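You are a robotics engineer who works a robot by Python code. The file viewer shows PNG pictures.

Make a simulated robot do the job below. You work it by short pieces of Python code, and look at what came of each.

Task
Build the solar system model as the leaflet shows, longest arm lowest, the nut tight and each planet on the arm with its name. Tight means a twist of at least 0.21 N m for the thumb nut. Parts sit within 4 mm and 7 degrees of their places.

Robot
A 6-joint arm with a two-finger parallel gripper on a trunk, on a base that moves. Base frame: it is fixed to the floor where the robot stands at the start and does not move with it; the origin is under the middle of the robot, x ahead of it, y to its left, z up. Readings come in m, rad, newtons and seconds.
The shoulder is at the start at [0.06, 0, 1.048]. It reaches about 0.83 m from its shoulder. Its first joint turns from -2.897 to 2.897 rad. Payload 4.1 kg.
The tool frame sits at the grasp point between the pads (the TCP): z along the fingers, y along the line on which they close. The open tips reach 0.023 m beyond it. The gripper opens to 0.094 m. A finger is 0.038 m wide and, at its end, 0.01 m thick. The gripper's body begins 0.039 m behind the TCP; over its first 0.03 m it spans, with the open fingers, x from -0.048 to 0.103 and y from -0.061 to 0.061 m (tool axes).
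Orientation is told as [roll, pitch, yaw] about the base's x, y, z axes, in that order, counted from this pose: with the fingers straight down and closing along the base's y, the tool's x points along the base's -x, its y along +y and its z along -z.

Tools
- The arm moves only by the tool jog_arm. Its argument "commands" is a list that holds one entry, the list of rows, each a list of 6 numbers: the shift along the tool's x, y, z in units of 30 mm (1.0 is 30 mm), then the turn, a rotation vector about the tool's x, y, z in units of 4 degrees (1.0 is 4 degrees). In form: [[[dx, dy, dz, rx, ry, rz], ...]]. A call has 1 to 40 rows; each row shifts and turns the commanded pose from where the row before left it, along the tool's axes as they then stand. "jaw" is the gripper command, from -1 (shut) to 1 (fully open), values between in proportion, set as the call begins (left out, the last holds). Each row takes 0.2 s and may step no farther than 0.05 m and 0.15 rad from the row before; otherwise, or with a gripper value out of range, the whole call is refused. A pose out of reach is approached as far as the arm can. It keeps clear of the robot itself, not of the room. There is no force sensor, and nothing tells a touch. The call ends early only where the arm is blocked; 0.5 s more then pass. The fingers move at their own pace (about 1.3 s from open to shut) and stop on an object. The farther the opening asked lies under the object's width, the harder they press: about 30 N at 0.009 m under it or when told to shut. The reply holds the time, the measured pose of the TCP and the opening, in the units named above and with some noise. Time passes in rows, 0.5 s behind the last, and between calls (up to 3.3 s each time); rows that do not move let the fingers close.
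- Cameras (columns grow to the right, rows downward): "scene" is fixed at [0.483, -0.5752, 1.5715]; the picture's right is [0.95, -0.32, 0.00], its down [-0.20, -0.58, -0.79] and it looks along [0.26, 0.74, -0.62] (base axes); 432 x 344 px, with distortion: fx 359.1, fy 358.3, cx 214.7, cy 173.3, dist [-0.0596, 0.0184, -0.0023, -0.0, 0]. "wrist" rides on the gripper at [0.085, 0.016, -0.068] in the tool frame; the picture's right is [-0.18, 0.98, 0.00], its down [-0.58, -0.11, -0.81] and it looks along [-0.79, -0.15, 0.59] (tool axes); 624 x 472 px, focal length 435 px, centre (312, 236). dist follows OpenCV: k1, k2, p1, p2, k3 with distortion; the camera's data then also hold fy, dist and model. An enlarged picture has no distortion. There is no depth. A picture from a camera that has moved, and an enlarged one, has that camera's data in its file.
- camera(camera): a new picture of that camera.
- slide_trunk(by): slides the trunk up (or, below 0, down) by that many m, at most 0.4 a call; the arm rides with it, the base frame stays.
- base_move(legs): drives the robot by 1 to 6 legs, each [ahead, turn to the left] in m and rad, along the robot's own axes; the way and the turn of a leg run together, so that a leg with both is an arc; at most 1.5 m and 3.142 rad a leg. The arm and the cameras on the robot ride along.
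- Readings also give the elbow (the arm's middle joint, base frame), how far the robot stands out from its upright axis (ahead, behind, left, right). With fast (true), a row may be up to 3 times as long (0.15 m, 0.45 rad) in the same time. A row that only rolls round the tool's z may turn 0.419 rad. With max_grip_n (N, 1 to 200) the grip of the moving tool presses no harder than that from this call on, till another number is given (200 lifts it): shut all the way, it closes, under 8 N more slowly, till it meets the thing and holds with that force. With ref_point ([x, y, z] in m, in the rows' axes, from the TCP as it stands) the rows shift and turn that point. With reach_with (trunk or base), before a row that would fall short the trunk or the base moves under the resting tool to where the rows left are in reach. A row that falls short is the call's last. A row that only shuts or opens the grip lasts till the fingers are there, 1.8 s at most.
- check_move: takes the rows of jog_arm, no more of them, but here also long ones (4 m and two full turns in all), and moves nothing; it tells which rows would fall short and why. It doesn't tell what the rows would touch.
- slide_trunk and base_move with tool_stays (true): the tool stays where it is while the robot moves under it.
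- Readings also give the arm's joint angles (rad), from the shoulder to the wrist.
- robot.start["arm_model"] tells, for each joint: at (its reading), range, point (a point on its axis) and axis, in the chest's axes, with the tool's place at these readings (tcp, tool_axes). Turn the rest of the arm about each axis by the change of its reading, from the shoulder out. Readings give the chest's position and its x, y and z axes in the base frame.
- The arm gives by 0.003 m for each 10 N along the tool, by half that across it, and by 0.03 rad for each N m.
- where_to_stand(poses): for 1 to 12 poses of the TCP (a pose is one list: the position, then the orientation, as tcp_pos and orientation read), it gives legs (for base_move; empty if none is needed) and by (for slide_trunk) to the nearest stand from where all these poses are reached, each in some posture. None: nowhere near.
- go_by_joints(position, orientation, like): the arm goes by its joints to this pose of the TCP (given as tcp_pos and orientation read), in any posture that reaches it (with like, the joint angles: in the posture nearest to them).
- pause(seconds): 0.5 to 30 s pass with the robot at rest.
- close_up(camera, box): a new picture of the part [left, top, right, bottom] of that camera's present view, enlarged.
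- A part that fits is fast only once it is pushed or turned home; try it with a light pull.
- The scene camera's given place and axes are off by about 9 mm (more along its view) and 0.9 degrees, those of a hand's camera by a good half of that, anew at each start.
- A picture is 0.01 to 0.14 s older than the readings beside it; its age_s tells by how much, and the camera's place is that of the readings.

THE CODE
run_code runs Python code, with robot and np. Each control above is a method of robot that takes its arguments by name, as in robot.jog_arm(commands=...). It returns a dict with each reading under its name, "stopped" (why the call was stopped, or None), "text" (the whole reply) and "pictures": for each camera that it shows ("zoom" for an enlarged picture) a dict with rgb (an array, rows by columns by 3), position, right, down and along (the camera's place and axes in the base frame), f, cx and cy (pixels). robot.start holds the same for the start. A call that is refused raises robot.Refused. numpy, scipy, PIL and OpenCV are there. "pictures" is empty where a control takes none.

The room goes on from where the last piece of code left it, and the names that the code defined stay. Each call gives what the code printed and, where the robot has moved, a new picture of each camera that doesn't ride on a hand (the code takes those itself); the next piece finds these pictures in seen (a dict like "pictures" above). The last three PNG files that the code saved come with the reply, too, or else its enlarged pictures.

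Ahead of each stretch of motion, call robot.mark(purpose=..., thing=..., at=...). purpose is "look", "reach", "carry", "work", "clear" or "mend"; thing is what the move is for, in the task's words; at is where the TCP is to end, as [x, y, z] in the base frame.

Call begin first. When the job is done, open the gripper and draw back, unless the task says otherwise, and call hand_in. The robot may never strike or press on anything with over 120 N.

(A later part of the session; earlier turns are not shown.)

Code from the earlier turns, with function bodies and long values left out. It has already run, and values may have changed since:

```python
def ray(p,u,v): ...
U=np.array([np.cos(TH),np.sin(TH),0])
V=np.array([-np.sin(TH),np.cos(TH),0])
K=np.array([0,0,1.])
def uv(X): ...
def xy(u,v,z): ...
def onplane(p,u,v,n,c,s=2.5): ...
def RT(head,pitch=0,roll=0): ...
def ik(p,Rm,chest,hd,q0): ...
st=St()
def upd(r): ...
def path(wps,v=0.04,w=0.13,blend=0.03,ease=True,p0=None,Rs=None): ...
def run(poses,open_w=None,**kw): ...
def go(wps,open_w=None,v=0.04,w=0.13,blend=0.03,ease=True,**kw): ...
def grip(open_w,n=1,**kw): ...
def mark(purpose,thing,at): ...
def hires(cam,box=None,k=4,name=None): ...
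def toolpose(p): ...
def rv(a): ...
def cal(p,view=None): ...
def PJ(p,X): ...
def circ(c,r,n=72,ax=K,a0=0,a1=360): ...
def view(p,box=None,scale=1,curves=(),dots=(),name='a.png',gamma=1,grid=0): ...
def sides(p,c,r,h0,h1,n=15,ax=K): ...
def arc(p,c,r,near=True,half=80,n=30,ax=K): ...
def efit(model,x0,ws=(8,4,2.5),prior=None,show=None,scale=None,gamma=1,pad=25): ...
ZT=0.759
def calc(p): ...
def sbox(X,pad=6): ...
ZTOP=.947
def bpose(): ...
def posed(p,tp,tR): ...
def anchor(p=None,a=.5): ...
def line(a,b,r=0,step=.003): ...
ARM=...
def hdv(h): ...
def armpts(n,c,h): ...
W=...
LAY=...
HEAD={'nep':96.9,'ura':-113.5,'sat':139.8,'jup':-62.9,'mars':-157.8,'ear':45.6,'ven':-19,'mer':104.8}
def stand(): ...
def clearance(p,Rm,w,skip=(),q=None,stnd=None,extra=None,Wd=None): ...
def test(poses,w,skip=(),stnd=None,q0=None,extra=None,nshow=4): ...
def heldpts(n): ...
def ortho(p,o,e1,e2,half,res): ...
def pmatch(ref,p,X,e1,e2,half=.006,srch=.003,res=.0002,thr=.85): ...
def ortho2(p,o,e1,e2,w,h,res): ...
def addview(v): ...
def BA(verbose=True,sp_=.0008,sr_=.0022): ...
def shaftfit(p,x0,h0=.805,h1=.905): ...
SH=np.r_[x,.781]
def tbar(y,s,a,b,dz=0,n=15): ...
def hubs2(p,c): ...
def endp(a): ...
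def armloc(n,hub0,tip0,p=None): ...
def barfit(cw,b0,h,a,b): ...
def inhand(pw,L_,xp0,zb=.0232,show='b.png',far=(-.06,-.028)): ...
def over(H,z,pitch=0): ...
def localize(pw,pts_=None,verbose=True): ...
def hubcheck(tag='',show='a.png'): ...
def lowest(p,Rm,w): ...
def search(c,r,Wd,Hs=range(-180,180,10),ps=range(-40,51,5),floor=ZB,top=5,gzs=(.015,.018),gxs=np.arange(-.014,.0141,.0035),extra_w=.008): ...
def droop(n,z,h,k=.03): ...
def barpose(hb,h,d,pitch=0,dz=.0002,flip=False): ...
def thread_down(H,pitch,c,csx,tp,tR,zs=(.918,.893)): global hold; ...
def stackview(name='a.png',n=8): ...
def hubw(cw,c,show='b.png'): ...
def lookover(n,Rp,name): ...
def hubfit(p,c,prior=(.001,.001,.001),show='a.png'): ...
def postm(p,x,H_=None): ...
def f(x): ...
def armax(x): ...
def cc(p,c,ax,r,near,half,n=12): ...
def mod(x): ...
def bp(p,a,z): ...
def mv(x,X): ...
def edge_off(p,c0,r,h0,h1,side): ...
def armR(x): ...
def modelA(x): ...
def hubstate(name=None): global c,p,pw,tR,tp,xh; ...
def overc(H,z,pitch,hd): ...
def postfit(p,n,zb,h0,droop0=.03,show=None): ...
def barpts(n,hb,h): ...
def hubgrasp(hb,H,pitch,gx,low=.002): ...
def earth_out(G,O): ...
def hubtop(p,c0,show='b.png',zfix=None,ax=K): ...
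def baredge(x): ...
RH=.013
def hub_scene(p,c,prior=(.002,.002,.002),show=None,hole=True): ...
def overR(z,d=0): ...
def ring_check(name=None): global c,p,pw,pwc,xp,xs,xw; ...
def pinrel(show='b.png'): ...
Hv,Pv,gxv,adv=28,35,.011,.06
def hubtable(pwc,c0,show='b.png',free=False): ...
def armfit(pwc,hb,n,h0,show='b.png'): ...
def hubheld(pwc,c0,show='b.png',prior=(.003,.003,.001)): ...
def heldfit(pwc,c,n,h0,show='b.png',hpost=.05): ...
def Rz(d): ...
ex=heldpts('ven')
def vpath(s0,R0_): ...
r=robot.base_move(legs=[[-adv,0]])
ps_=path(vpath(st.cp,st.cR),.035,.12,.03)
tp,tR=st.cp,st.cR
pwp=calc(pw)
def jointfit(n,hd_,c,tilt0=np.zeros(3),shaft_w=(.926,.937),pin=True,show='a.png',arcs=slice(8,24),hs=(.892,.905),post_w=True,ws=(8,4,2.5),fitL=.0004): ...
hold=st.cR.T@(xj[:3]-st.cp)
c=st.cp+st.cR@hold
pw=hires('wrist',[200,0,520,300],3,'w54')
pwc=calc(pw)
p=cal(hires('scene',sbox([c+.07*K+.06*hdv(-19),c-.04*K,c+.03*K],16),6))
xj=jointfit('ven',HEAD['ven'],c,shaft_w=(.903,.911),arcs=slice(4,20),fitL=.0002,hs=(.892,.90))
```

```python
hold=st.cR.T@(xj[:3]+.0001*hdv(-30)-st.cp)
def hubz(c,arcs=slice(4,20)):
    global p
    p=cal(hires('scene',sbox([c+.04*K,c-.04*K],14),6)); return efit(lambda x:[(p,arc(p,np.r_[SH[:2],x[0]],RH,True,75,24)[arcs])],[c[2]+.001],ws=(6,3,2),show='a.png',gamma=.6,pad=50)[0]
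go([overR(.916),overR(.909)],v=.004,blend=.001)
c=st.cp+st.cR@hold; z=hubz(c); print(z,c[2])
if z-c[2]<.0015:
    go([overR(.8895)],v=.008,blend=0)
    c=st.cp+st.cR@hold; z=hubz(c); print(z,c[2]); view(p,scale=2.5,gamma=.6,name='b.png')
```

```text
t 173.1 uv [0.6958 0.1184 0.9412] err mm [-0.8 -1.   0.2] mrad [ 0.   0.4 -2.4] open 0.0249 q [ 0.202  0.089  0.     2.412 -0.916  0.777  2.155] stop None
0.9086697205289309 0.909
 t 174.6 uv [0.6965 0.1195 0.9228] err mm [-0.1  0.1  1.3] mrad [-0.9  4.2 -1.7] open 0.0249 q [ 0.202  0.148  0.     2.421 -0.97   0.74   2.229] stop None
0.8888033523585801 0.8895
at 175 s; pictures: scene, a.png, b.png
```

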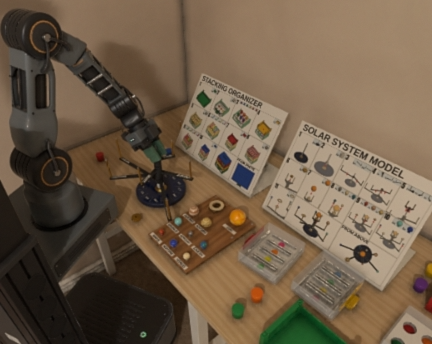

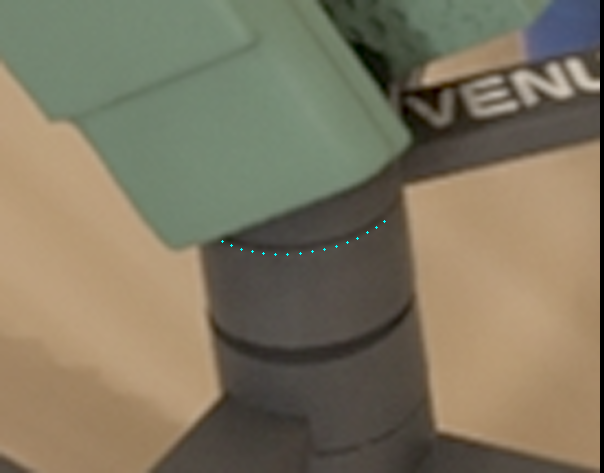

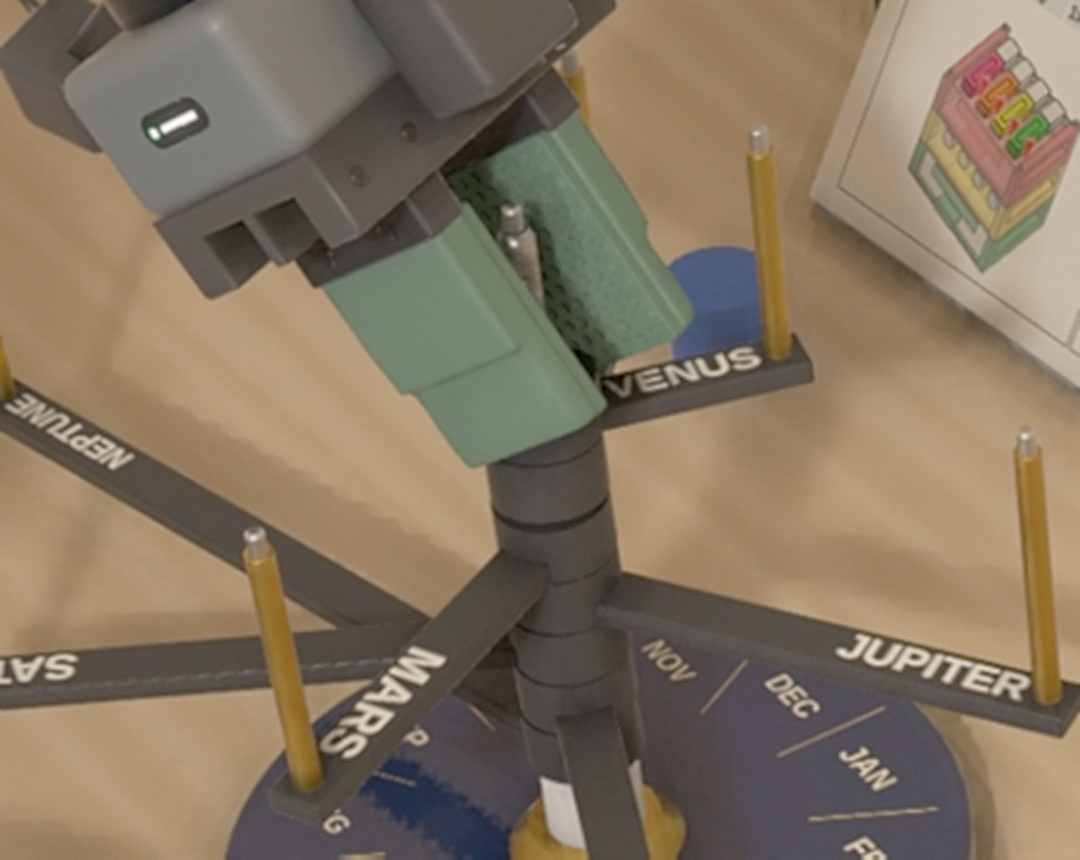

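```python
W['ven']=droop('ven',.8885,HEAD['ven'],.035)
hbm,hm=LAY['mer']; ch,hd=stand(); fw=np.array([np.cos(hd),np.sin(hd),0]); SN=(ch-fw*.09,hd)
Wp={'own':barpts('mer',hbm,hm),'leaflet':W['leaflet'],'blue':W['blue'],'wall':W['wall']}
Ws={k:W[k] for k in('ven','ear','mars','jup','sat','nep')}; Ws['tip']=line(np.r_[SH[:2],.93],np.r_[SH[:2],.945],.003)
out=[]
for H in range(-180,180,6):
    for pt_ in range(-36,37,6):
        for gx in (np.sign(pt_)*np.array([.004,.011]) if pt_ else (-.01,0,.01)):
            G=hubgrasp(hbm,H,pt_,gx,.0018)
            if abs(pt_)>20 and abs(gx)<.01: continue
            cl=dict((a[1],a[0]) for a in clearance(*G,.034,Wd=Wp))
            if cl['own']<2 or cl['leaflet']<6: continue
            o2=clearance(*G,.0245,Wd={'own':Wp['own']})[0][0]
            if o2<1.5: continue
            q0=np.array([0,1.1,0,1.,0,.6,np.clip(np.radians(((20-H)+180)%360-180),-2.9,2.9)])
            q,er=ik(*G,ch,hd,q0)
            if er>1e-4: continue
            c2=clearance(*G,.034,q=q,Wd={'leaflet':W['leaflet']})[0][0]
            hl=G[1].T@(hbm-G[0]); Rm=RT(H+HEAD['mer']-hm,pt_); Pp=np.r_[SH[:2],.903]-Rm@hl
            c3=clearance(Pp,Rm,.034,Wd=Ws)[0]
            if c2>5 and c3[0]>3: out.append((min(cl['own']+3,o2+5,c2,c3[0]+2),H,pt_,float(gx),cl['own'],o2,c2,c3,np.round(q[[3,5,6]],2)))
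for o in sorted(out,key=lambda o:-o[0])[:25]: print(o)
```

```text
(6.9, -36, 12, 0.004, 3.9, 3.9, 10.0, (7.0, 'ven', 'finger'), array([0.24, 1.24, 1.06]))
(6.9, -30, 12, 0.004, 3.9, 3.9, 9.7, (7.0, 'ven', 'finger'), array([0.42, 1.14, 0.97]))
(6.9, 144, -12, -0.004, 3.9, 3.9, 10.0, (7.0, 'ven', 'finger'), array([ 0.24,  1.24, -2.08]))
(6.9, 150, -12, -0.004, 3.9, 3.9, 9.7, (7.0, 'ven', 'finger'), array([ 0.42,  1.14, -2.18]))
(6.8, -24, 12, 0.004, 3.8, 3.1, 9.0, (7.1, 'ven', 'finger'), array([0.49, 1.09, 0.86]))
(6.8, 156, -12, -0.004, 3.8, 3.1, 9.0, (7.1, 'ven', 'finger'), array([ 0.49,  1.09, -2.28]))
(5.4, -42, 18, 0.004, 2.4, 2.4, 10.8, (7.4, 'ven', 'finger'), array([0.46, 1.12, 1.27]))
(5.4, -24, 18, 0.004, 2.4, 2.4, 7.8, (7.4, 'ven', 'finger'), array([0.71, 0.92, 0.97]))
(5.4, 138, -18, -0.004, 2.4, 2.4, 10.8, (7.4, 'ven', 'finger'), array([ 0.46,  1.12, -1.88]))
(5.4, 156, -18, -0.004, 2.4, 2.4, 7.8, (7.4, 'ven', 'finger'), array([ 0.71,  0.92, -2.17]))
(5.3, -36, 18, 0.004, 2.3, 2.3, 9.6, (7.5, 'ven', 'finger'), array([0.57, 1.04, 1.17]))
(5.3, -30, 18, 0.004, 2.3, 2.3, 8.8, (7.4, 'ven', 'finger'), array([0.65, 0.97, 1.07]))
(5.3, 144, -18, -0.004, 2.3, 2.3, 9.6, (7.5, 'ven', 'finger'), array([ 0.57,  1.04, -1.97]))
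(5.3, 150, -18, -0.004, 2.3, 2.3, 8.8, (7.4, 'ven', 'finger'), array([ 0.65,  0.98, -2.07]))
(5.1, -36, 18, 0.011, 2.1, 2.1, 9.6, (5.9, 'ven', 'finger'), array([0.5 , 1.07, 1.15]))
(5.1, -30, 18, 0.011, 2.1, 2.1, 9.2, (5.9, 'ven', 'finger'), array([0.58, 1.  , 1.05]))
(5.1, 144, -18, -0.011, 2.1, 2.1, 9.6, (5.9, 'ven', 'finger'), array([ 0.5 ,  1.07, -1.99]))
(5.1, 150, -18, -0.011, 2.1, 2.1, 9.2, (5.9, 'ven', 'finger'), array([ 0.58,  1.  , -2.09]))
at 175 s; pictures: none, as the robot has not moved
```

```python
Hq,Pq,gxq,lowq=-31,16,.008,.003
Gm=hubgrasp(hbm,Hq,Pq,gxq,lowq); print(Gm[1].T@(hbm-Gm[0]),clearance(*Gm,.034,Wd=Wp))
prem=(Gm[0]+.05*K+.008*V-.004*U,Gm[1])
def mpath(): return [(st.cp+.035*K-.006*hdv(-70),st.cR),(st.cp+.075*K-.025*hdv(-70),RT(-62,33)),(xy(.82,.33,.975),RT(-45,24)),(xy(.96,.395,.90),RT(-33,17)),prem]
q1=test(path(mpath(),.008,.04,.04),.034,nshow=6)
q2=test(path([(Gm[0]+.02*K+.002*V,Gm[1]),Gm],.005,.04,.01,p0=prem[0],Rs=prem[1]),.034,skip=('mer',),q0=q1,nshow=3)
```

```text
[ 0.0115 -0.      0.0283] [(3.6, 'own', 'housing'), (9.1, 'leaflet', 'housing'), (116.5, 'blue', 'housing'), (128.6, 'wall', 'cam')]
n 73 ikerr 0.0000 qend [ 0.06  1.28  0.    0.61 -0.25  1.09  1.04] min|q6| 0.74 q4 0.61..2.42 maxstep 0.04 [(2.8, 'ven', 'finger', 0), (5.7, 'leaflet', 'housing', 72), (9.8, 'ear', 'finger', 0), (11.1, 'shaft', 'finger', 0), (15.5, 'mer', 'finger', 69), (22.9, 'mars', 'finger', 0)]
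n 12 ikerr 0.0000 qend [ 0.07  1.4   0.    0.54 -0.26  1.05  1.04] min|q6| 1.05 q4 0.54..0.61 maxstep 0.01 [(4.4, 'leaflet', 'housing', 4), (33.7, 'nut', 'plate', 0), (72.0, 'sat', 'upper', 11)]
at 175 s; pictures: none, as the robot has not moved
```

```python
prem=(Gm[0]+.045*K+.02*hdv(70),Gm[1])
def mpath(): return [(st.cp+.035*K-.006*hdv(-70),st.cR),(st.cp+.075*K-.025*hdv(-70),RT(-62,33)),(xy(.82,.335,.975),RT(-45,24)),(xy(.97,.405,.90),RT(-33,17)),prem]
test(path(mpath(),.008,.04,.04),.034,nshow=6)
test(path([(Gm[0]+.017*K+.004*hdv(70),Gm[1]),Gm],.005,.04,.005,p0=prem[0],Rs=prem[1]),.034,skip=('mer',),q0=q1,nshow=3)
mark('clear','Venus arm',st.cp+.075*K)
grip(.034,1)
wp=mpath(); first=(st.cp+.008*K-.0014*hdv(-70),st.cR)
ps_=[first]+path(wp,.04,.12,.04,p0=first[0],Rs=first[1])
mark('reach','Mercury arm',Gm[0])
run(ps_)
pw=hires('wrist',[0,0,624,330],2,'w55'); anchor(pw,.7); pwc=calc(pw)
view(pwc,curves=[circ(hbm+.014*K,RH,36),Wp['own'][:,:3],W['leaflet'][:,:3][np.linalg.norm(W['leaflet'][:,:3]-st.cp,axis=1)<.12]],gamma=.7)
```

```text
n 75 ikerr 0.0017 qend [ 0.05  1.49  0.    0.22 -0.24  1.26  1.01] min|q6| 0.74 q4 0.22..2.42 maxstep 0.14 [(2.8, 'ven', 'finger', 0), (9.8, 'ear', 'finger', 0), (10.8, 'mer', 'finger', 70), (11.1, 'shaft', 'finger', 0), (18.9, 'leaflet', 'housing', 74), (22.9, 'mars', 'finger', 0)]
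n 12 ikerr 0.0012 qend [ 0.07  1.4   0.    0.54 -0.26  1.05  1.04] min|q6| 1.05 q4 0.22..0.54 maxstep 0.13 [(7.7, 'leaflet', 'housing', 6), (33.7, 'nut', 'plate', 0), (50.3, 'sat', 'upper', 1)]
 t 175.3 uv [0.6985 0.1196 0.9222] err mm [1.8 0.2 0.7] mrad [ 7.8  1.1 -0.1] open 0.034 q [ 0.206  0.147  0.     2.421 -0.972  0.733  2.232] stop None
 t 179.4 uv [1.0122 0.3709 0.8329] err mm [-2.5 -1.2 -1.4] mrad [ 1.9 -0.  -5.4] open 0.034 q [ 0.049  1.45   0.     0.274 -0.237  1.258  1.012] stop None
at 179 s; pictures: scene, a.png
```

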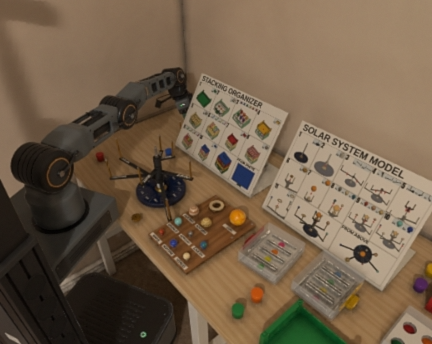

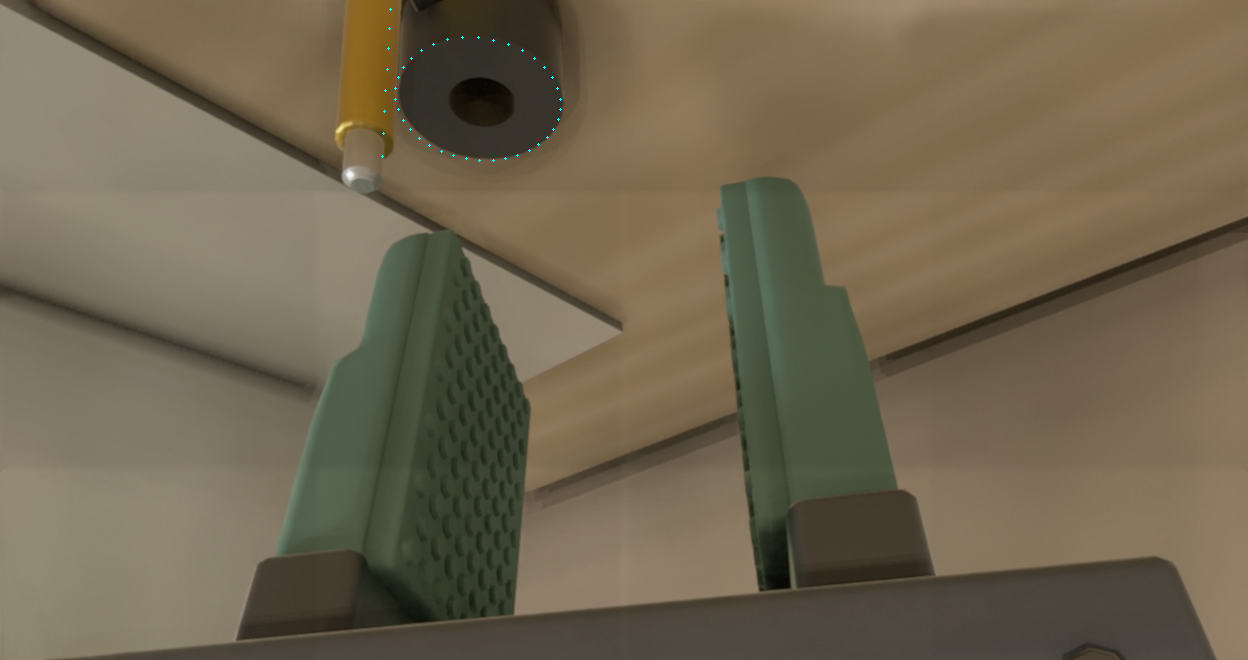

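```python
for a in[(30,13),(330,168),(622,326)]:
    o,d=ray(pwc,*a); print(uv(o+d*(ZT+.001-o[2])/d[2]))
hb3=efit(lambda x:[(pwc,arc(pwc,np.r_[x,ZT+.014],RH,False,80,30)),(pwc,arc(pwc,np.r_[x,ZT+.014],RH,True,60,20)),(pwc,circ(np.r_[x,ZT+.014],.0051,20))],hbm[:2],ws=(8,4,2.5)); hb3=np.r_[hb3,ZT]; print(uv(hb3))
def M(x):
    pb=hb3+hdv(x[0]*1e3)*x[1]
    return [(pwc,s) for s in sides(pwc,pb,.003,.028,.048,14)]+[(pwc,arc(pwc,pb+(x[2]-.0006)*K,.002,False,70,10)),(pwc,arc(pwc,pb+(x[2]-.0056)*K,.003,True,60,10))]
xp=efit(M,[.149,.035,.0573],ws=(12,6,3),prior=(.01,.0005,.001),show='b.png',gamma=.7,pad=50); print(xp)
pl=W['leaflet']; print(np.unique(np.round(uv(pl[:,:3].T.copy().T[0]),3)) if 0 else max(uv(a)[1] for a in pl[:,:3]),pl[:,3].max())
```

```text
[0.9531 0.3105 0.76  ]
[1.0037 0.3113 0.76  ]
[1.0904 0.3101 0.76  ]
[1.0051 0.3556 0.759 ]
[0.1498 0.035  0.0579]
0.31241605208019074 0.0
at 179 s; pictures: b.png
```

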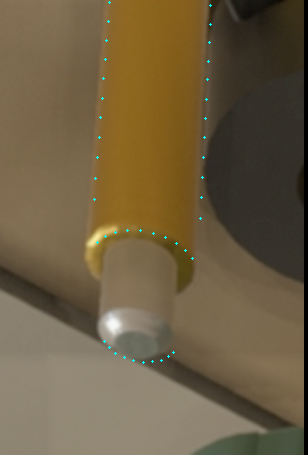

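```python
hm2=149.8; ARM['mer']=(.035,.0575); Wp['own']=barpts('mer',hb3,hm2)
Gm=hubgrasp(hb3,Hq,Pq,gxq,.0035); print(clearance(*Gm,.034,Wd=Wp)[:2])
ps_=path([(Gm[0]+.017*K+.003*hdv(70),Gm[1]),(Gm[0]+.01*K,Gm[1]),Gm],.009,.1,.004); test(ps_,.034,skip=('mer',))
mark('reach','Mercury arm',Gm[0])
run(ps_)
pw=hires('wrist',[150,30,480,330],2,'w56'); pwc=calc(pw); view(pwc,scale=1.3,curves=[circ(hb3+.014*K,RH,36)],gamma=.7)
```

```text
[(3.6, 'own', 'housing'), (9.6, 'leaflet', 'housing')]
n 7 ikerr 0.0009 qend [ 0.07  1.39  0.    0.51 -0.25  1.08  1.03] min|q6| 1.08 q4 0.22..0.52 maxstep 0.13 [(6.7, 'leaflet', 'housing', 3), (30.5, 'nut', 'plate', 0), (43.2, 'sat', 'upper', 0), (77.8, 'mars', 'plate', 0)]
 t 181.1 uv [1.0096 0.3537 0.7907] err mm [ 1.6 -0.3  0.9] mrad [ 3.8 -0.3  5.2] open 0.034 q [ 0.07   1.372  0.     0.55  -0.257  1.059  1.035] stop None
at 181 s; pictures: scene, a.png
```

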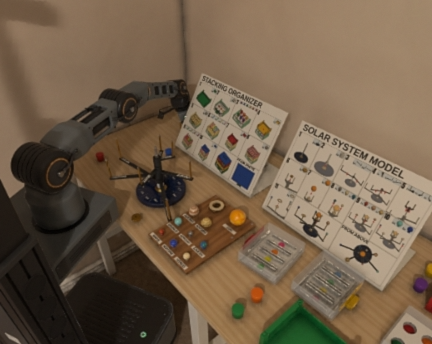

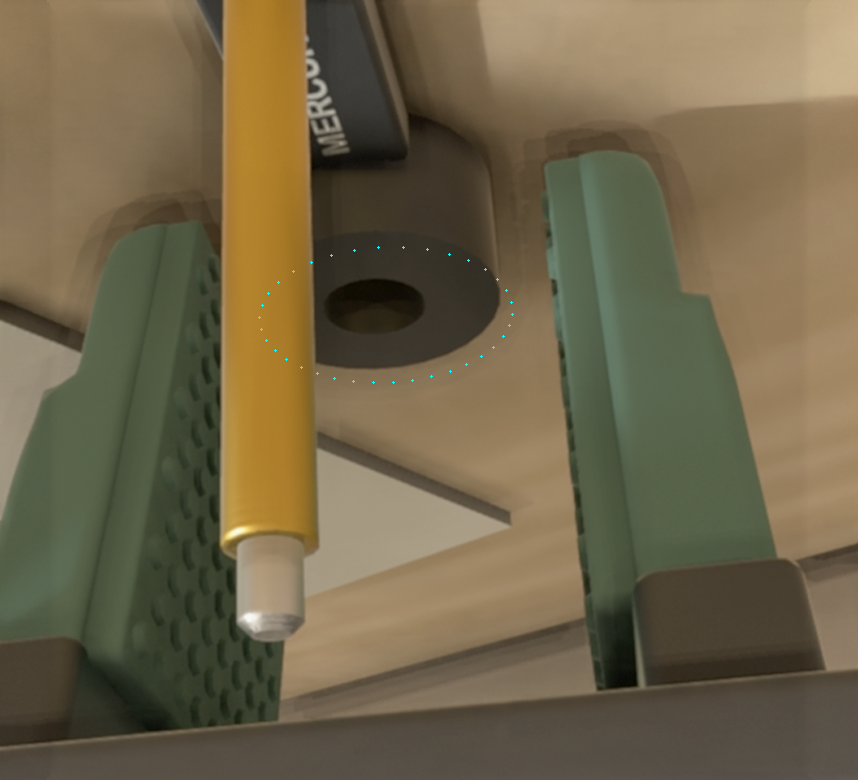

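```python
P=st.cp-.0011*st.cR[:,1]-.0008*K
run([(P,st.cR),(P,st.cR),(P,st.cR)],0.)
pw=hires('wrist',[200,30,420,330],3,'w57'); pwc=calc(pw)
def merM(pwc,hb,Rm,h0):
    ax=Rm@K; e_=Rm@hdv(h0); pb=hb+e_*.035
    return [(pwc,arc(pwc,hb+.014*ax,RH,False,50,24,ax)[MS1]),(pwc,arc(pwc,hb+.014*ax,RH,True,50,24,ax)[MS2]),(pwc,circ(hb+.014*ax,.0051,20,ax))]+[(pwc,s) for s in sides(pwc,pb,.003,.015,.048,20,ax)]+[(pwc,arc(pwc,pb+.0519*ax,.003,True,60,10,ax))]
MS1=slice(8,24); MS2=slice(0,16)
xf=efit(lambda x:merM(pwc,x[:3],rv(x[3:]),hm2),np.r_[hb3-.0011*st.cR[:,1],0,0,0],ws=(20,10,5,3),gamma=.7,show='b.png',pad=60,prior=(.002,.002,.001,.02,.02,.05)); print(uv(xf[:3]-hb3)*1e3,uv(rv(xf[3:])@K),np.degrees(xf[5]))
```

```text
t 181.8 uv [1.0095 0.3519 0.7925] err mm [ 2.1 -1.1  3.5] mrad [ 3.8 -0.3  5.2] open 0.0249 q [ 0.072  1.368  0.     0.559 -0.257  1.054  1.033] stop None
[-3.9151  0.4111  0.2284] [ 0.008  -0.0061  0.9999] -2.3387605509615224
at 182 s; pictures: scene, b.png
```

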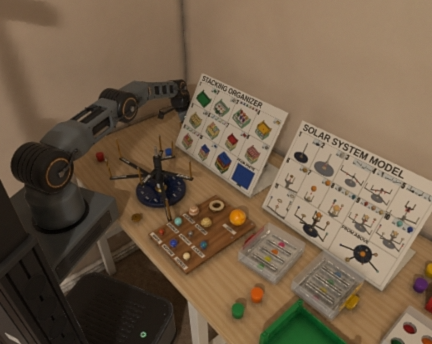

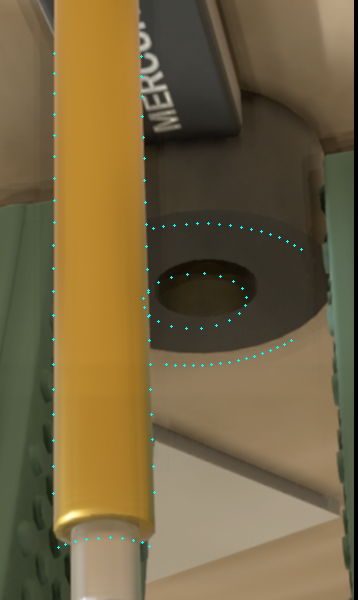

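```python
tp,tR=toolpose(pw); print(uv(tp-st.cp)*1e3)
pwp=posed(pw,(tp+st.p)/2,st.R)
c0=onplane(pwp,0,0,K,0) if 0 else None
xh=efit(lambda x:merM(pwp,x[:3],np.eye(3),hm2)[:3],hb3,ws=(20,10,5,3),gamma=.7,prior=(.003,.003,.003)); print(uv(xh-hb3)*1e3)
xf=efit(lambda x:merM(pwp,x[:3],rv(x[3:]),hm2),np.r_[xh,0,0,0],ws=(10,5,3),gamma=.7,show='b.png',pad=60,prior=(.001,.001,.001,.02,.02,.05)); print(uv(xf[:3]-hb3)*1e3,uv(rv(xf[3:])@K),np.degrees(xf[5]))
hold=pwp['tR'].T@(xf[:3]-pwp['tp']); print(hold, 'top',hold+pwp['tR'].T@K*.014)
```

```text
[ 1.6489 -1.0006  1.9357]
[ 0.2222 -1.1745  0.2358]
[-1.1505  0.0263  1.3117] [ 0.0068 -0.0088  0.9999] -0.21521983168252426
[0.0148 0.0004 0.0284] top [0.011  0.0004 0.015 ]
at 182 s; pictures: b.png
```

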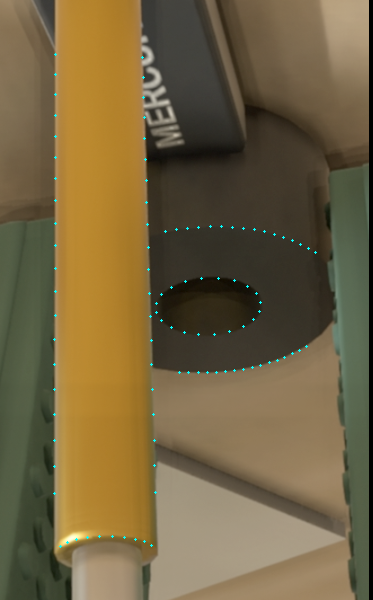

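```python
st.cp,st.cR=pwp['tp'].copy(),pwp['tR'].copy()
Ra=rv(xf[3:]*[.5,.5,1])@Rz(hm2); Rg=Rz(HEAD['mer'])@Ra.T@st.cR
P=armpts('mer',np.zeros(3),0); P[:,:3]=P[:,:3]@Ra.T+xf[:3]; W['mer']=P; ex=heldpts('mer')
ch,hd=stand(); fw=np.array([np.cos(hd),np.sin(hd),0]); back=.09; SN=(ch-fw*back,hd)
lift=[(st.cp+.015*K+.004*V-.004*U,st.cR),(st.cp+.05*K+.022*V-.03*U,st.cR),(st.cp+.08*K+.035*V-.055*U,st.cR)]
q1=test(path(lift,.005,.1,.02),.025,skip=('mer',),extra=ex,nshow=3)
for a in np.linspace(0,back,5): print(clearance(lift[-1][0]-fw*a,st.cR,.025,('mer',),q1,(ch-fw*a,hd),ex)[:2])
O=overR(.957)
def qpath(s0): return [(s0+.06*K-.03*U-.005*V,RT(-38,Pq)),(O[0]+.035*K+.085*hdv(75),RT(-66,Pq)),(O[0]+.012*K+.008*hdv(90),Rg),O]
s0=lift[-1][0]-fw*back
q2=test(path(qpath(s0),.008,.04,.03,p0=s0),.025,skip=('mer',),extra=ex,stnd=SN,q0=q1,nshow=5)
q3=test(path([overR(.903)],.01,.04,0,p0=O[0],Rs=O[1]),.025,skip=('mer',),stnd=SN,q0=q2,nshow=4)
NUT=xy(.5614,.0573,ZT)
for H in(-20,-8,5,45,55,62,70,80):
    print(H,end=' '); test([(NUT+K*(.004+.023),RT(H))],.046,skip=('nut','mer'),stnd=SN,q0=np.array([-.5,.2,0,2.5,0,.4,-.5]),nshow=3)
```

```text
n 23 ikerr 0.0000 qend [-0.01  1.03  0.    0.97 -0.28  1.01  1.14] min|q6| 1.01 q4 0.53..0.97 maxstep 0.03 [(4.5, 'leaflet', 'housing', 3), (30.6, 'nut', 'plate', 0), (65.1, 'sat', 'upper', 0)]
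[(30.6, 'nut', 'plate'), (40.2, 'leaflet', 'finger')]
[(33.7, 'leaflet', 'finger'), (42.4, 'nut', 'plate')]
[(33.6, 'leaflet', 'finger'), (59.4, 'nut', 'plate')]
[(43.3, 'leaflet', 'finger'), (78.4, 'nut', 'plate')]
[(55.2, 'leaflet', 'finger'), (76.8, 'blue', 'finger')]
n 49 ikerr 0.0000 qend [ 0.3   0.21  0.    1.95 -0.34  0.98  1.67] min|q6| 0.98 q4 0.98..1.95 maxstep 0.03 [(10.3, 'shaft', 'held', 48), (29.9, 'ven', 'finger', 48), (47.9, 'ear', 'finger', 43), (57.5, 'leaflet', 'finger', 0), (73.8, 'mars', 'finger', 48)]
n 7 ikerr 0.0000 qend [ 0.3   0.3   0.    2.01 -0.38  0.84  1.74] min|q6| 0.84 q4 1.96..2.01 maxstep 0.03 [(5.4, 'ven', 'finger', 6), (6.4, 'shaft', 'finger', 3), (19.7, 'ear', 'finger', 6), (33.7, 'mars', 'finger', 6)]
-20 n 1 ikerr 0.0000 qend [ 0.6   0.44  0.    2.48 -0.    0.22  0.21] min|q6| 0.22 q4 2.48..2.48 maxstep 0.00 [(3.4, 'mars', 'housing', 0), (24.5, 'disc', 'finger', 0), (43.3, 'ura', 'box', 0)]
-8 n 1 ikerr 0.0000 qend [ 0.6   0.44  0.    2.48 -0.    0.22  0.  ] min|q6| 0.22 q4 2.48..2.48 maxstep 0.00 [(11.8, 'mars', 'housing', 0), (29.2, 'disc', 'finger', 0), (42.7, 'ura', 'box', 0)]
5 n 1 ikerr 0.0000 qend [ 0.6   0.44  0.    2.48 -0.    0.22 -0.22] min|q6| 0.22 q4 2.48..2.48 maxstep 0.00 [(3.0, 'mars', 'box', 0), (36.1, 'disc', 'finger', 0), (43.1, 'ura', 'housing', 0)]
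45 n 1 ikerr 0.0000 qend [ 0.6   0.44  0.    2.48 -0.    0.22 -0.92] min|q6| 0.22 q4 2.48..2.48 maxstep 0.00 [(3.0, 'mars', 'box', 0), (35.3, 'disc', 'finger', 0), (36.9, 'ura', 'housing', 0)]
55 n 1 ikerr 0.0000 qend [ 0.6   0.44  0.    2.48 -0.    0.22 -1.1 ] min|q6| 0.22 q4 2.48..2.48 maxstep 0.00 [(5.5, 'mars', 'box', 0), (29.8, 'disc', 'finger', 0), (39.3, 'ura', 'housing', 0)]
62 n 1 ikerr 0.0000 qend [ 0.6   0.44  0.    2.48 -0.    0.22 -1.22] min|q6| 0.22 q4 2.48..2.48 maxstep 0.00 [(11.0, 'mars', 'box', 0), (27.1, 'disc', 'finger', 0), (41.9, 'ura', 'housing', 0)]
70 n 1 ikerr 0.0000 qend [ 0.6   0.44  0.    2.48 -0.    0.22 -1.36] min|q6| 0.22 q4 2.48..2.48 maxstep 0.00 [(8.0, 'mars', 'housing', 0), (24.1, 'disc', 'finger', 0), (40.9, 'ura', 'housing', 0)]
80 n 1 ikerr 0.0000 qend [ 0.6   0.44  0.    2.48 -0.    0.22 -1.53] min|q6| 0.22 q4 2.48..2.48 maxstep 0.00 [(0.7, 'mars', 'housing', 0), (22.5, 'disc', 'finger', 0), (37.8, 'ura', 'housing', 0)]
at 182 s; pictures: none, as the robot has not moved
```

```python
lift=[(st.cp+.015*K+.008*V-.004*U,st.cR),(st.cp+.05*K+.026*V-.03*U,st.cR),(st.cp+.08*K+.04*V-.055*U,st.cR)]
first=(st.cp+.004*K+.002*V-.001*U,st.cR)
ps_=[first]+path(lift,.025,.1,.02,p0=first[0]); test(ps_,.025,skip=('mer',),extra=ex,nshow=2)
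mark('carry','Mercury arm',overR(.903)[0])
run(ps_)
r=robot.base_move(legs=[[-back,0]]); upd(r); print(r['stopped'],bpose(),stand())
st.cp,st.cR=st.p.copy(),st.R.copy()
pw=hires('wrist',[200,30,420,330],3,'w58'); anchor(pw,1.); pwc=calc(pw); c=st.cp+st.cR@hold
xf=efit(lambda x:merM(pwc,x[:3],rv(x[3:]),hm2),np.r_[c,0,0,0],ws=(10,5,3),gamma=.7,show='b.png',pad=60,prior=(.001,.001,.001,.02,.02,.05)); print(uv(xf[:3]-c)*1e3,uv(rv(xf[3:])@K),np.degrees(xf[5]))
```

```text
n 7 ikerr 0.0000 qend [-0.02  1.04  0.    0.95 -0.28  1.02  1.15] min|q6| 1.02 q4 0.53..0.95 maxstep 0.12 [(7.1, 'leaflet', 'housing', 1), (30.6, 'nut', 'plate', 0)]
 t 183.6 uv [0.9533 0.3921 0.87  ] err mm [-0.9  0.1 -1.7] mrad [-2.2 -1.7 -0.6] open 0.0249 q [-0.024  1.035  0.     0.962 -0.283  1.011  1.155] stop None
None (array([0.2324, 0.0685]), np.float64(26.41600414514614)) (array([0.1937, 0.153 , 1.0178]), 0.852)
[ 0.011   0.0444 -0.0272] [ 0.0049 -0.0082  1.    ] -0.20885845210057385
at 185 s; pictures: scene, b.png
```

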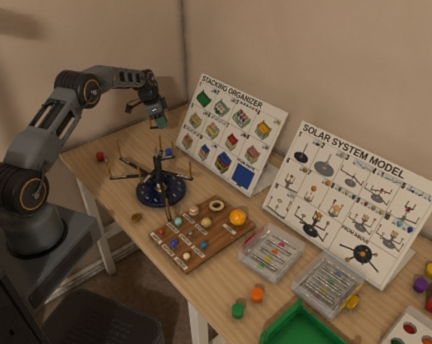

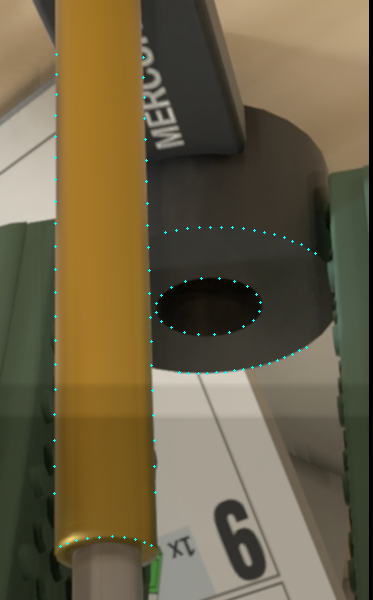

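```python
ps_=path(qpath(st.cp),.035,.12,.03); test(ps_,.025,skip=('mer',),extra=ex)
run(ps_)
pw=hires('wrist',[0,0,624,330],2,'w59'); anchor(pw,.5)
pwc=calc(pw); c=st.cp+st.cR@hold; print(uv(c-SH)*1e3)
view(pwc,curves=[circ(c+.014*K,.013,36),circ(np.r_[SH[:2],ZTOP],.002,12),circ(np.r_[SH[:2],.912],.005,12)],gamma=.7,name='b.png')
p=cal(hires('scene',sbox([c+.06*K+.035*hdv(105),c-.06*K],20),6)); view(p,scale=2.5,curves=[circ(c+.014*K,.013,24),circ(c,.013,24)],gamma=.7)
```

```text
n 13 ikerr 0.0000 qend [ 0.3   0.21  0.    1.95 -0.34  0.98  1.67] min|q6| 0.98 q4 1.01..1.95 maxstep 0.13 [(10.3, 'shaft', 'held', 12), (29.9, 'ven', 'finger', 12), (47.9, 'ear', 'finger', 10), (69.3, 'leaflet', 'finger', 0)]
 t 187.7 uv [0.6969 0.1115 0.9899] err mm [-1.5 -0.7  1.4] mrad [0.2 0.  0.1] open 0.0249 q [ 0.297  0.216  0.     1.965 -0.346  0.96   1.679] stop None
[ -1.5088  -0.1017 176.5745]
at 188 s; pictures: scene, b.png, a.png
```

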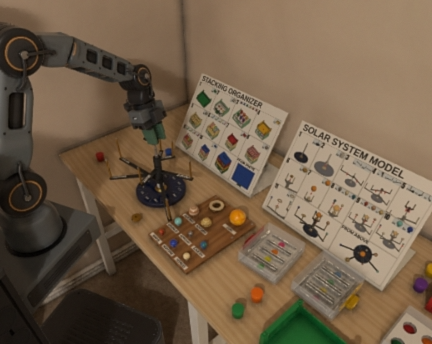

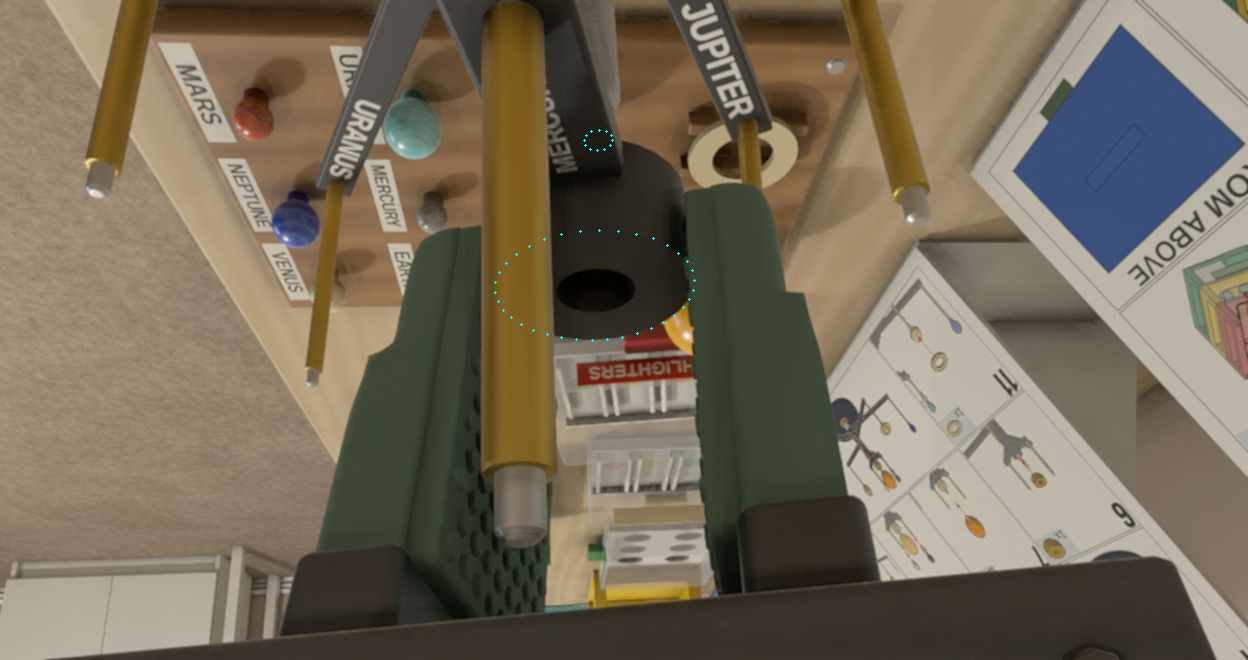

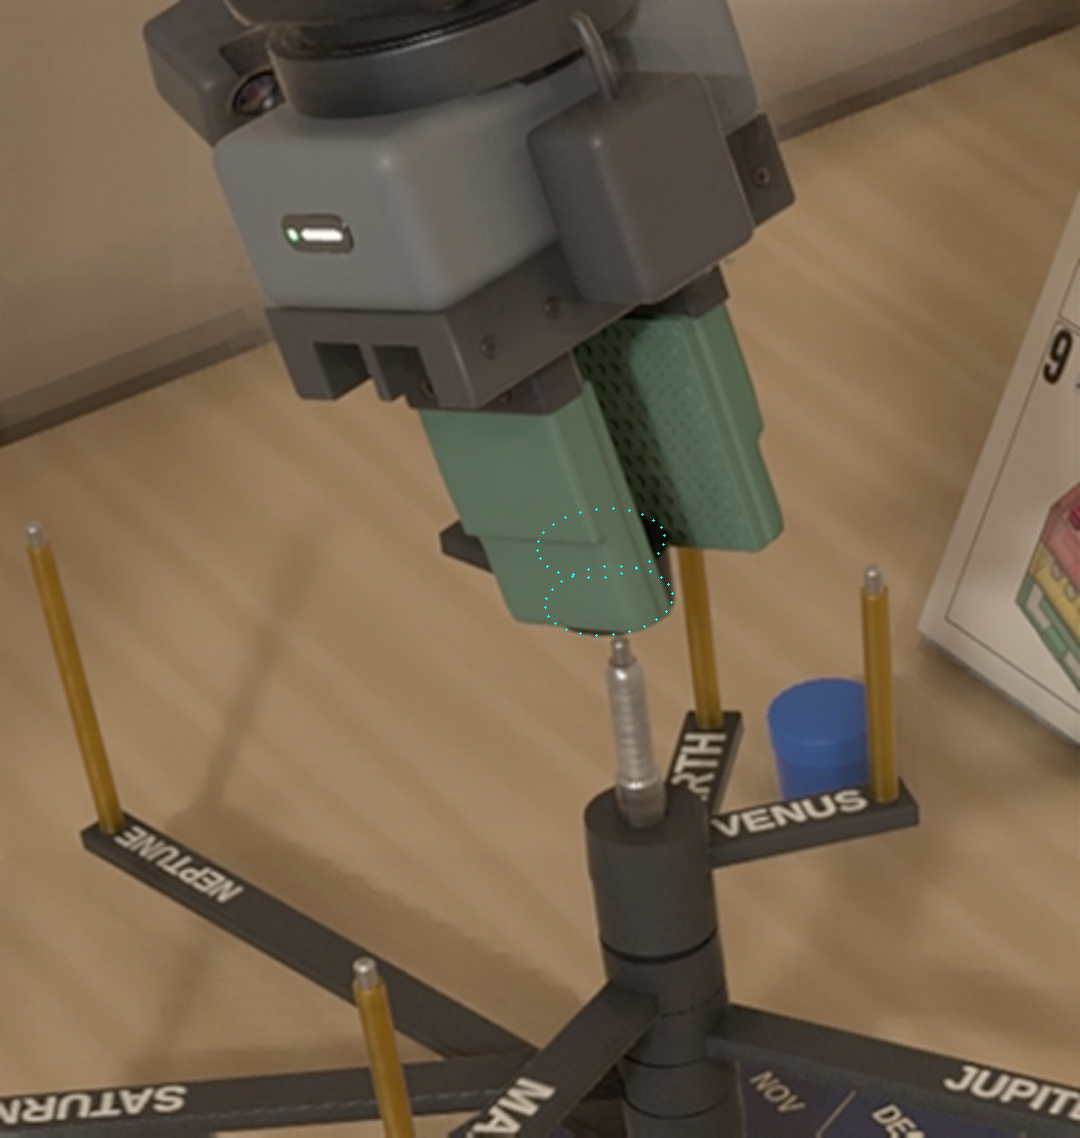

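```python
def mer_off(c,pin=False,show='a.png'):
    S=np.r_[SH[:2],0]
    def M(x):
        hb=x[:3]; sh=x[3:6]; hw=hb+sh
        m=[(pwc,arc(pwc,hw+.014*K,RH,False,50,24)[MS1 if not pin else slice(14,24)]),(pwc,arc(pwc,hw+.014*K,RH,True,50,24)[MS2 if not pin else slice(0,9)]),(pwc,circ(hw+.014*K,.0051,20) if not pin else arc(pwc,hw+.014*K,.0051,True,110,20)[:6])]
        if pin: m+=[(pwc,s) for s in sides(pwc,S+sh,.002,.9425,.9455,6)]+[(pwc,arc(pwc,S+sh+.9465*K,.0018,False,60,8))]
        else: m+=[(pwc,sides(pwc,S+sh,.0038,.922,.938,14)[0])]
        m+=[(p,sides(p,hb,RH,.003,.012,10)[1]),(p,arc(p,hb,RH,True,20,6))]
        return m
    x=efit(M,np.r_[c,0,0,0],ws=(8,4,2.5),prior=(.003,.003,.001,.003,.003,.001),show=show,gamma=.6,pad=50)
    print('hub',uv(x[:3]-SH)*1e3,'z',x[2].round(4),'camshift',uv(x[3:6])*1e3,'med',efit.med.round(2)); return x
xj=mer_off(c); print(shaftfit(p,SH,.905,.911)*1e3)
```

```text
hub [ -1.312   -0.242  176.2113] z 0.9572 camshift [-0.164  -0.6634 -0.1558] med 0.16
-0.013253670397921939
at 188 s; pictures: a.png
```

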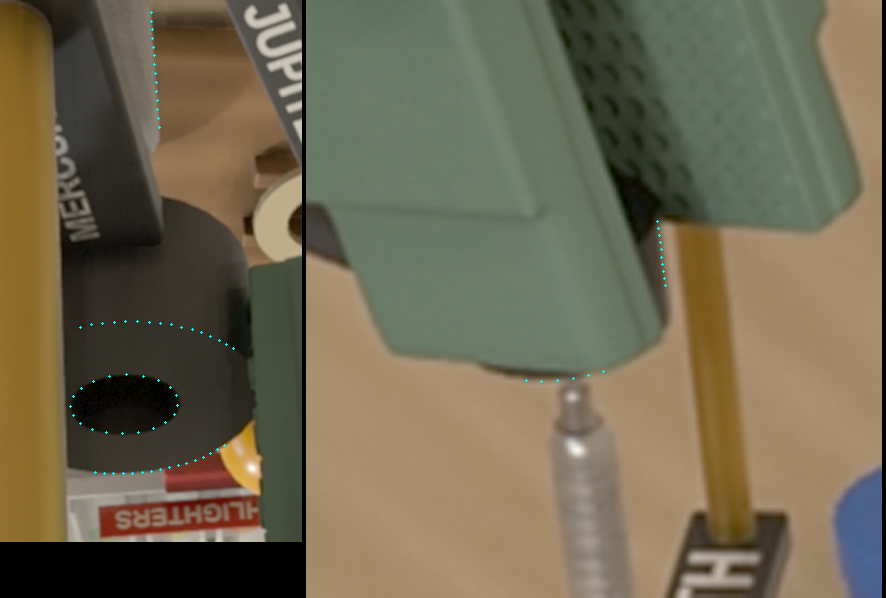

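```python
hold=st.cR.T@(xj[:3]-st.cp); Rg=st.cR.copy()
go([overR(.951),overR(.9185)],v=.011,blend=.002)
c=st.cp+st.cR@hold
pw=hires('wrist',[220,60,400,300],4,'w60'); pwc=calc(pw)
p=cal(hires('scene',sbox([c+.04*K,c-.04*K],16),6))
xj=mer_off(c,pin=True); view(pwc,gamma=.6,name='b.png')
```

```text
t 189.2 uv [0.6993 0.1117 0.9499] err mm [ 1.2 -0.5 -0.4] mrad [ 0.6 -1.7  3.3] open 0.0249 q [ 0.297  0.288  0.     1.998 -0.375  0.862  1.728] stop None
hub [  0.795   -1.3935 137.4003] z 0.9184 camshift [-0.6043 -0.5165 -0.8448] med 0.36
at 189 s; pictures: scene, a.png, b.png
```

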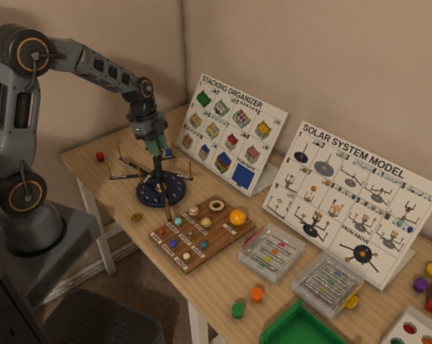

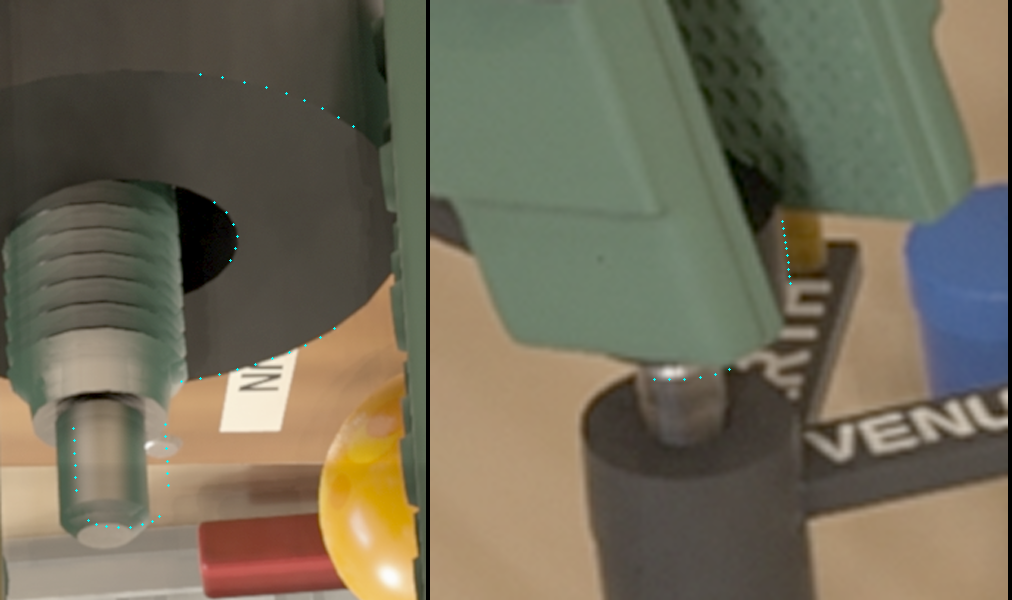

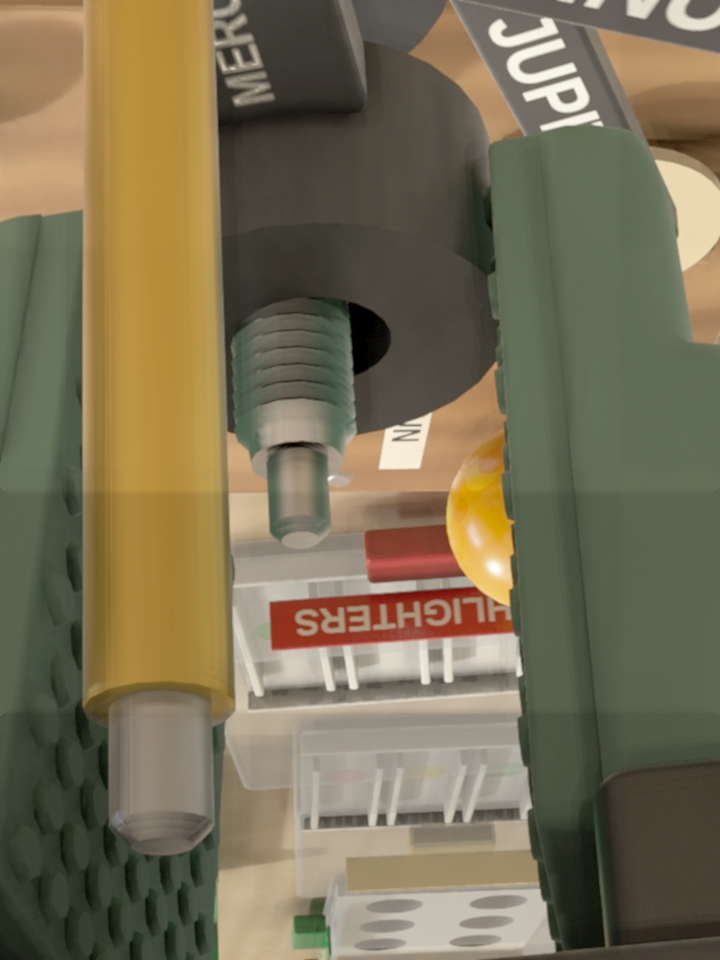

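```python
hold=st.cR.T@(np.r_[SH[:2],.919]+.00135*U-.00045*V-st.cp)
go([overR(.9165)],v=.002,blend=0)
def mer_off2(c,show='a.png'):
    global pw,pwc,p
    pw=hires('wrist',[240,110,396,228],4); pwc=calc(pw)
    p=cal(hires('scene',sbox([c+.04*K,c-.04*K],16),6))
    hw=efit(lambda x:[(pwc,arc(pwc,x+.014*K,RH,False,50,24)[16:]),(pwc,arc(pwc,x+.014*K,RH,True,50,24)[:12]),(pwc,arc(pwc,x+.014*K,.0051,True,110,20)[:6])],c,ws=(8,4,2.5),prior=(.002,.002,.0003))
    d=hw-pwc['position']; d[2]=0; d/=np.linalg.norm(d); l=np.cross(K,d)
    best=None
    for s0 in(-.001,0,.001):
        s=efit(lambda x:[(pwc,s_) for s_ in sides(pwc,np.r_[hw[:2],0]+x[0]*l,.002,.9425,.9455,8)]+[(pwc,s_) for s_ in sides(pwc,np.r_[hw[:2],0]+x[0]*l,.0039,max(.934,hw[2]+.018),.939,8)],[s0],ws=(10,5,3))[0]
        sc=sum(e[2].sum() for e in efit.E)-efit.med*10
        if best is None or sc>best[0]: best=(sc,s)
    s=best[1]; ls=efit(lambda x:[(p,sides(p,np.r_[SH[:2],c[2]]+x[0]*hdv(-30),RH,.003,.012,10)[1])],[0.],ws=(5,3,2))[0]
    off=np.linalg.solve(np.array([l[:2],hdv(-30)[:2]]),[-s,ls]); off=np.r_[off,0]
    view(pwc,scale=1.5,curves=[circ(hw+.014*K,.0051,20)]+sides(pwc,np.r_[hw[:2],0]+s*l,.002,.9425,.9455,8),gamma=.6,name=show)
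    print('wrist lat',-s*1e3,'scene lat',ls*1e3,'off',uv(off)*1e3); return off
c=st.cp+st.cR@hold; off=mer_off2(c)
```

```text
t 190.1 uv [0.6982 0.1133 0.9484] err mm [1.5 0.6 0.6] mrad [1.6 0.3 1. ] open 0.0249 q [ 0.295  0.291  0.     2.004 -0.377  0.853  1.733] stop None
wrist lat 1.157903081889308 scene lat -1.0959317230234058 off [0.8591 3.6799 0.    ]
at 190 s; pictures: scene, a.png
```

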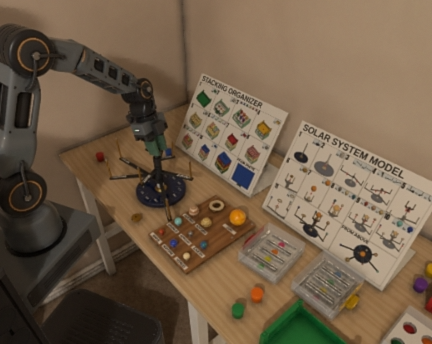

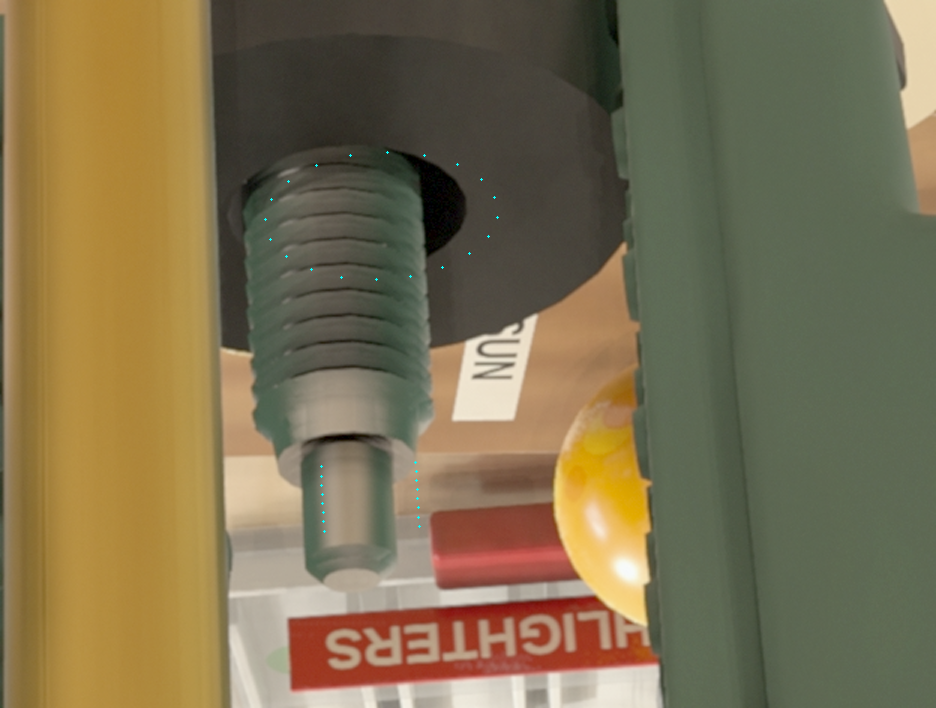

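```python
cc_=np.r_[SH[:2],c[2]]
q=PJ(p,cc_+.007*K)[0]
view(p,[q[0]-45,q[1]-45,q[0]+45,q[1]+55],9,curves=[sides(p,cc_,RH,.001,.013,10)[1],sides(p,cc_,RH,-.028,-.016,10)[1],sides(p,cc_,RH,-.028,-.016,10)[0]]+sides(p,cc_,.0048,-.013,-.005,5),gamma=.55)
for s0 in(-.001,0,.001): print(efit(lambda x:[(p,sides(p,cc_+x[0]*hdv(-30),RH,.003,.011,10)[1])],[s0],ws=(2,1.5))[0]*1e3)
```

```text
-1.1453491535908635
0.42773023886115596
0.5033569960541348
at 190 s; pictures: a.png
```

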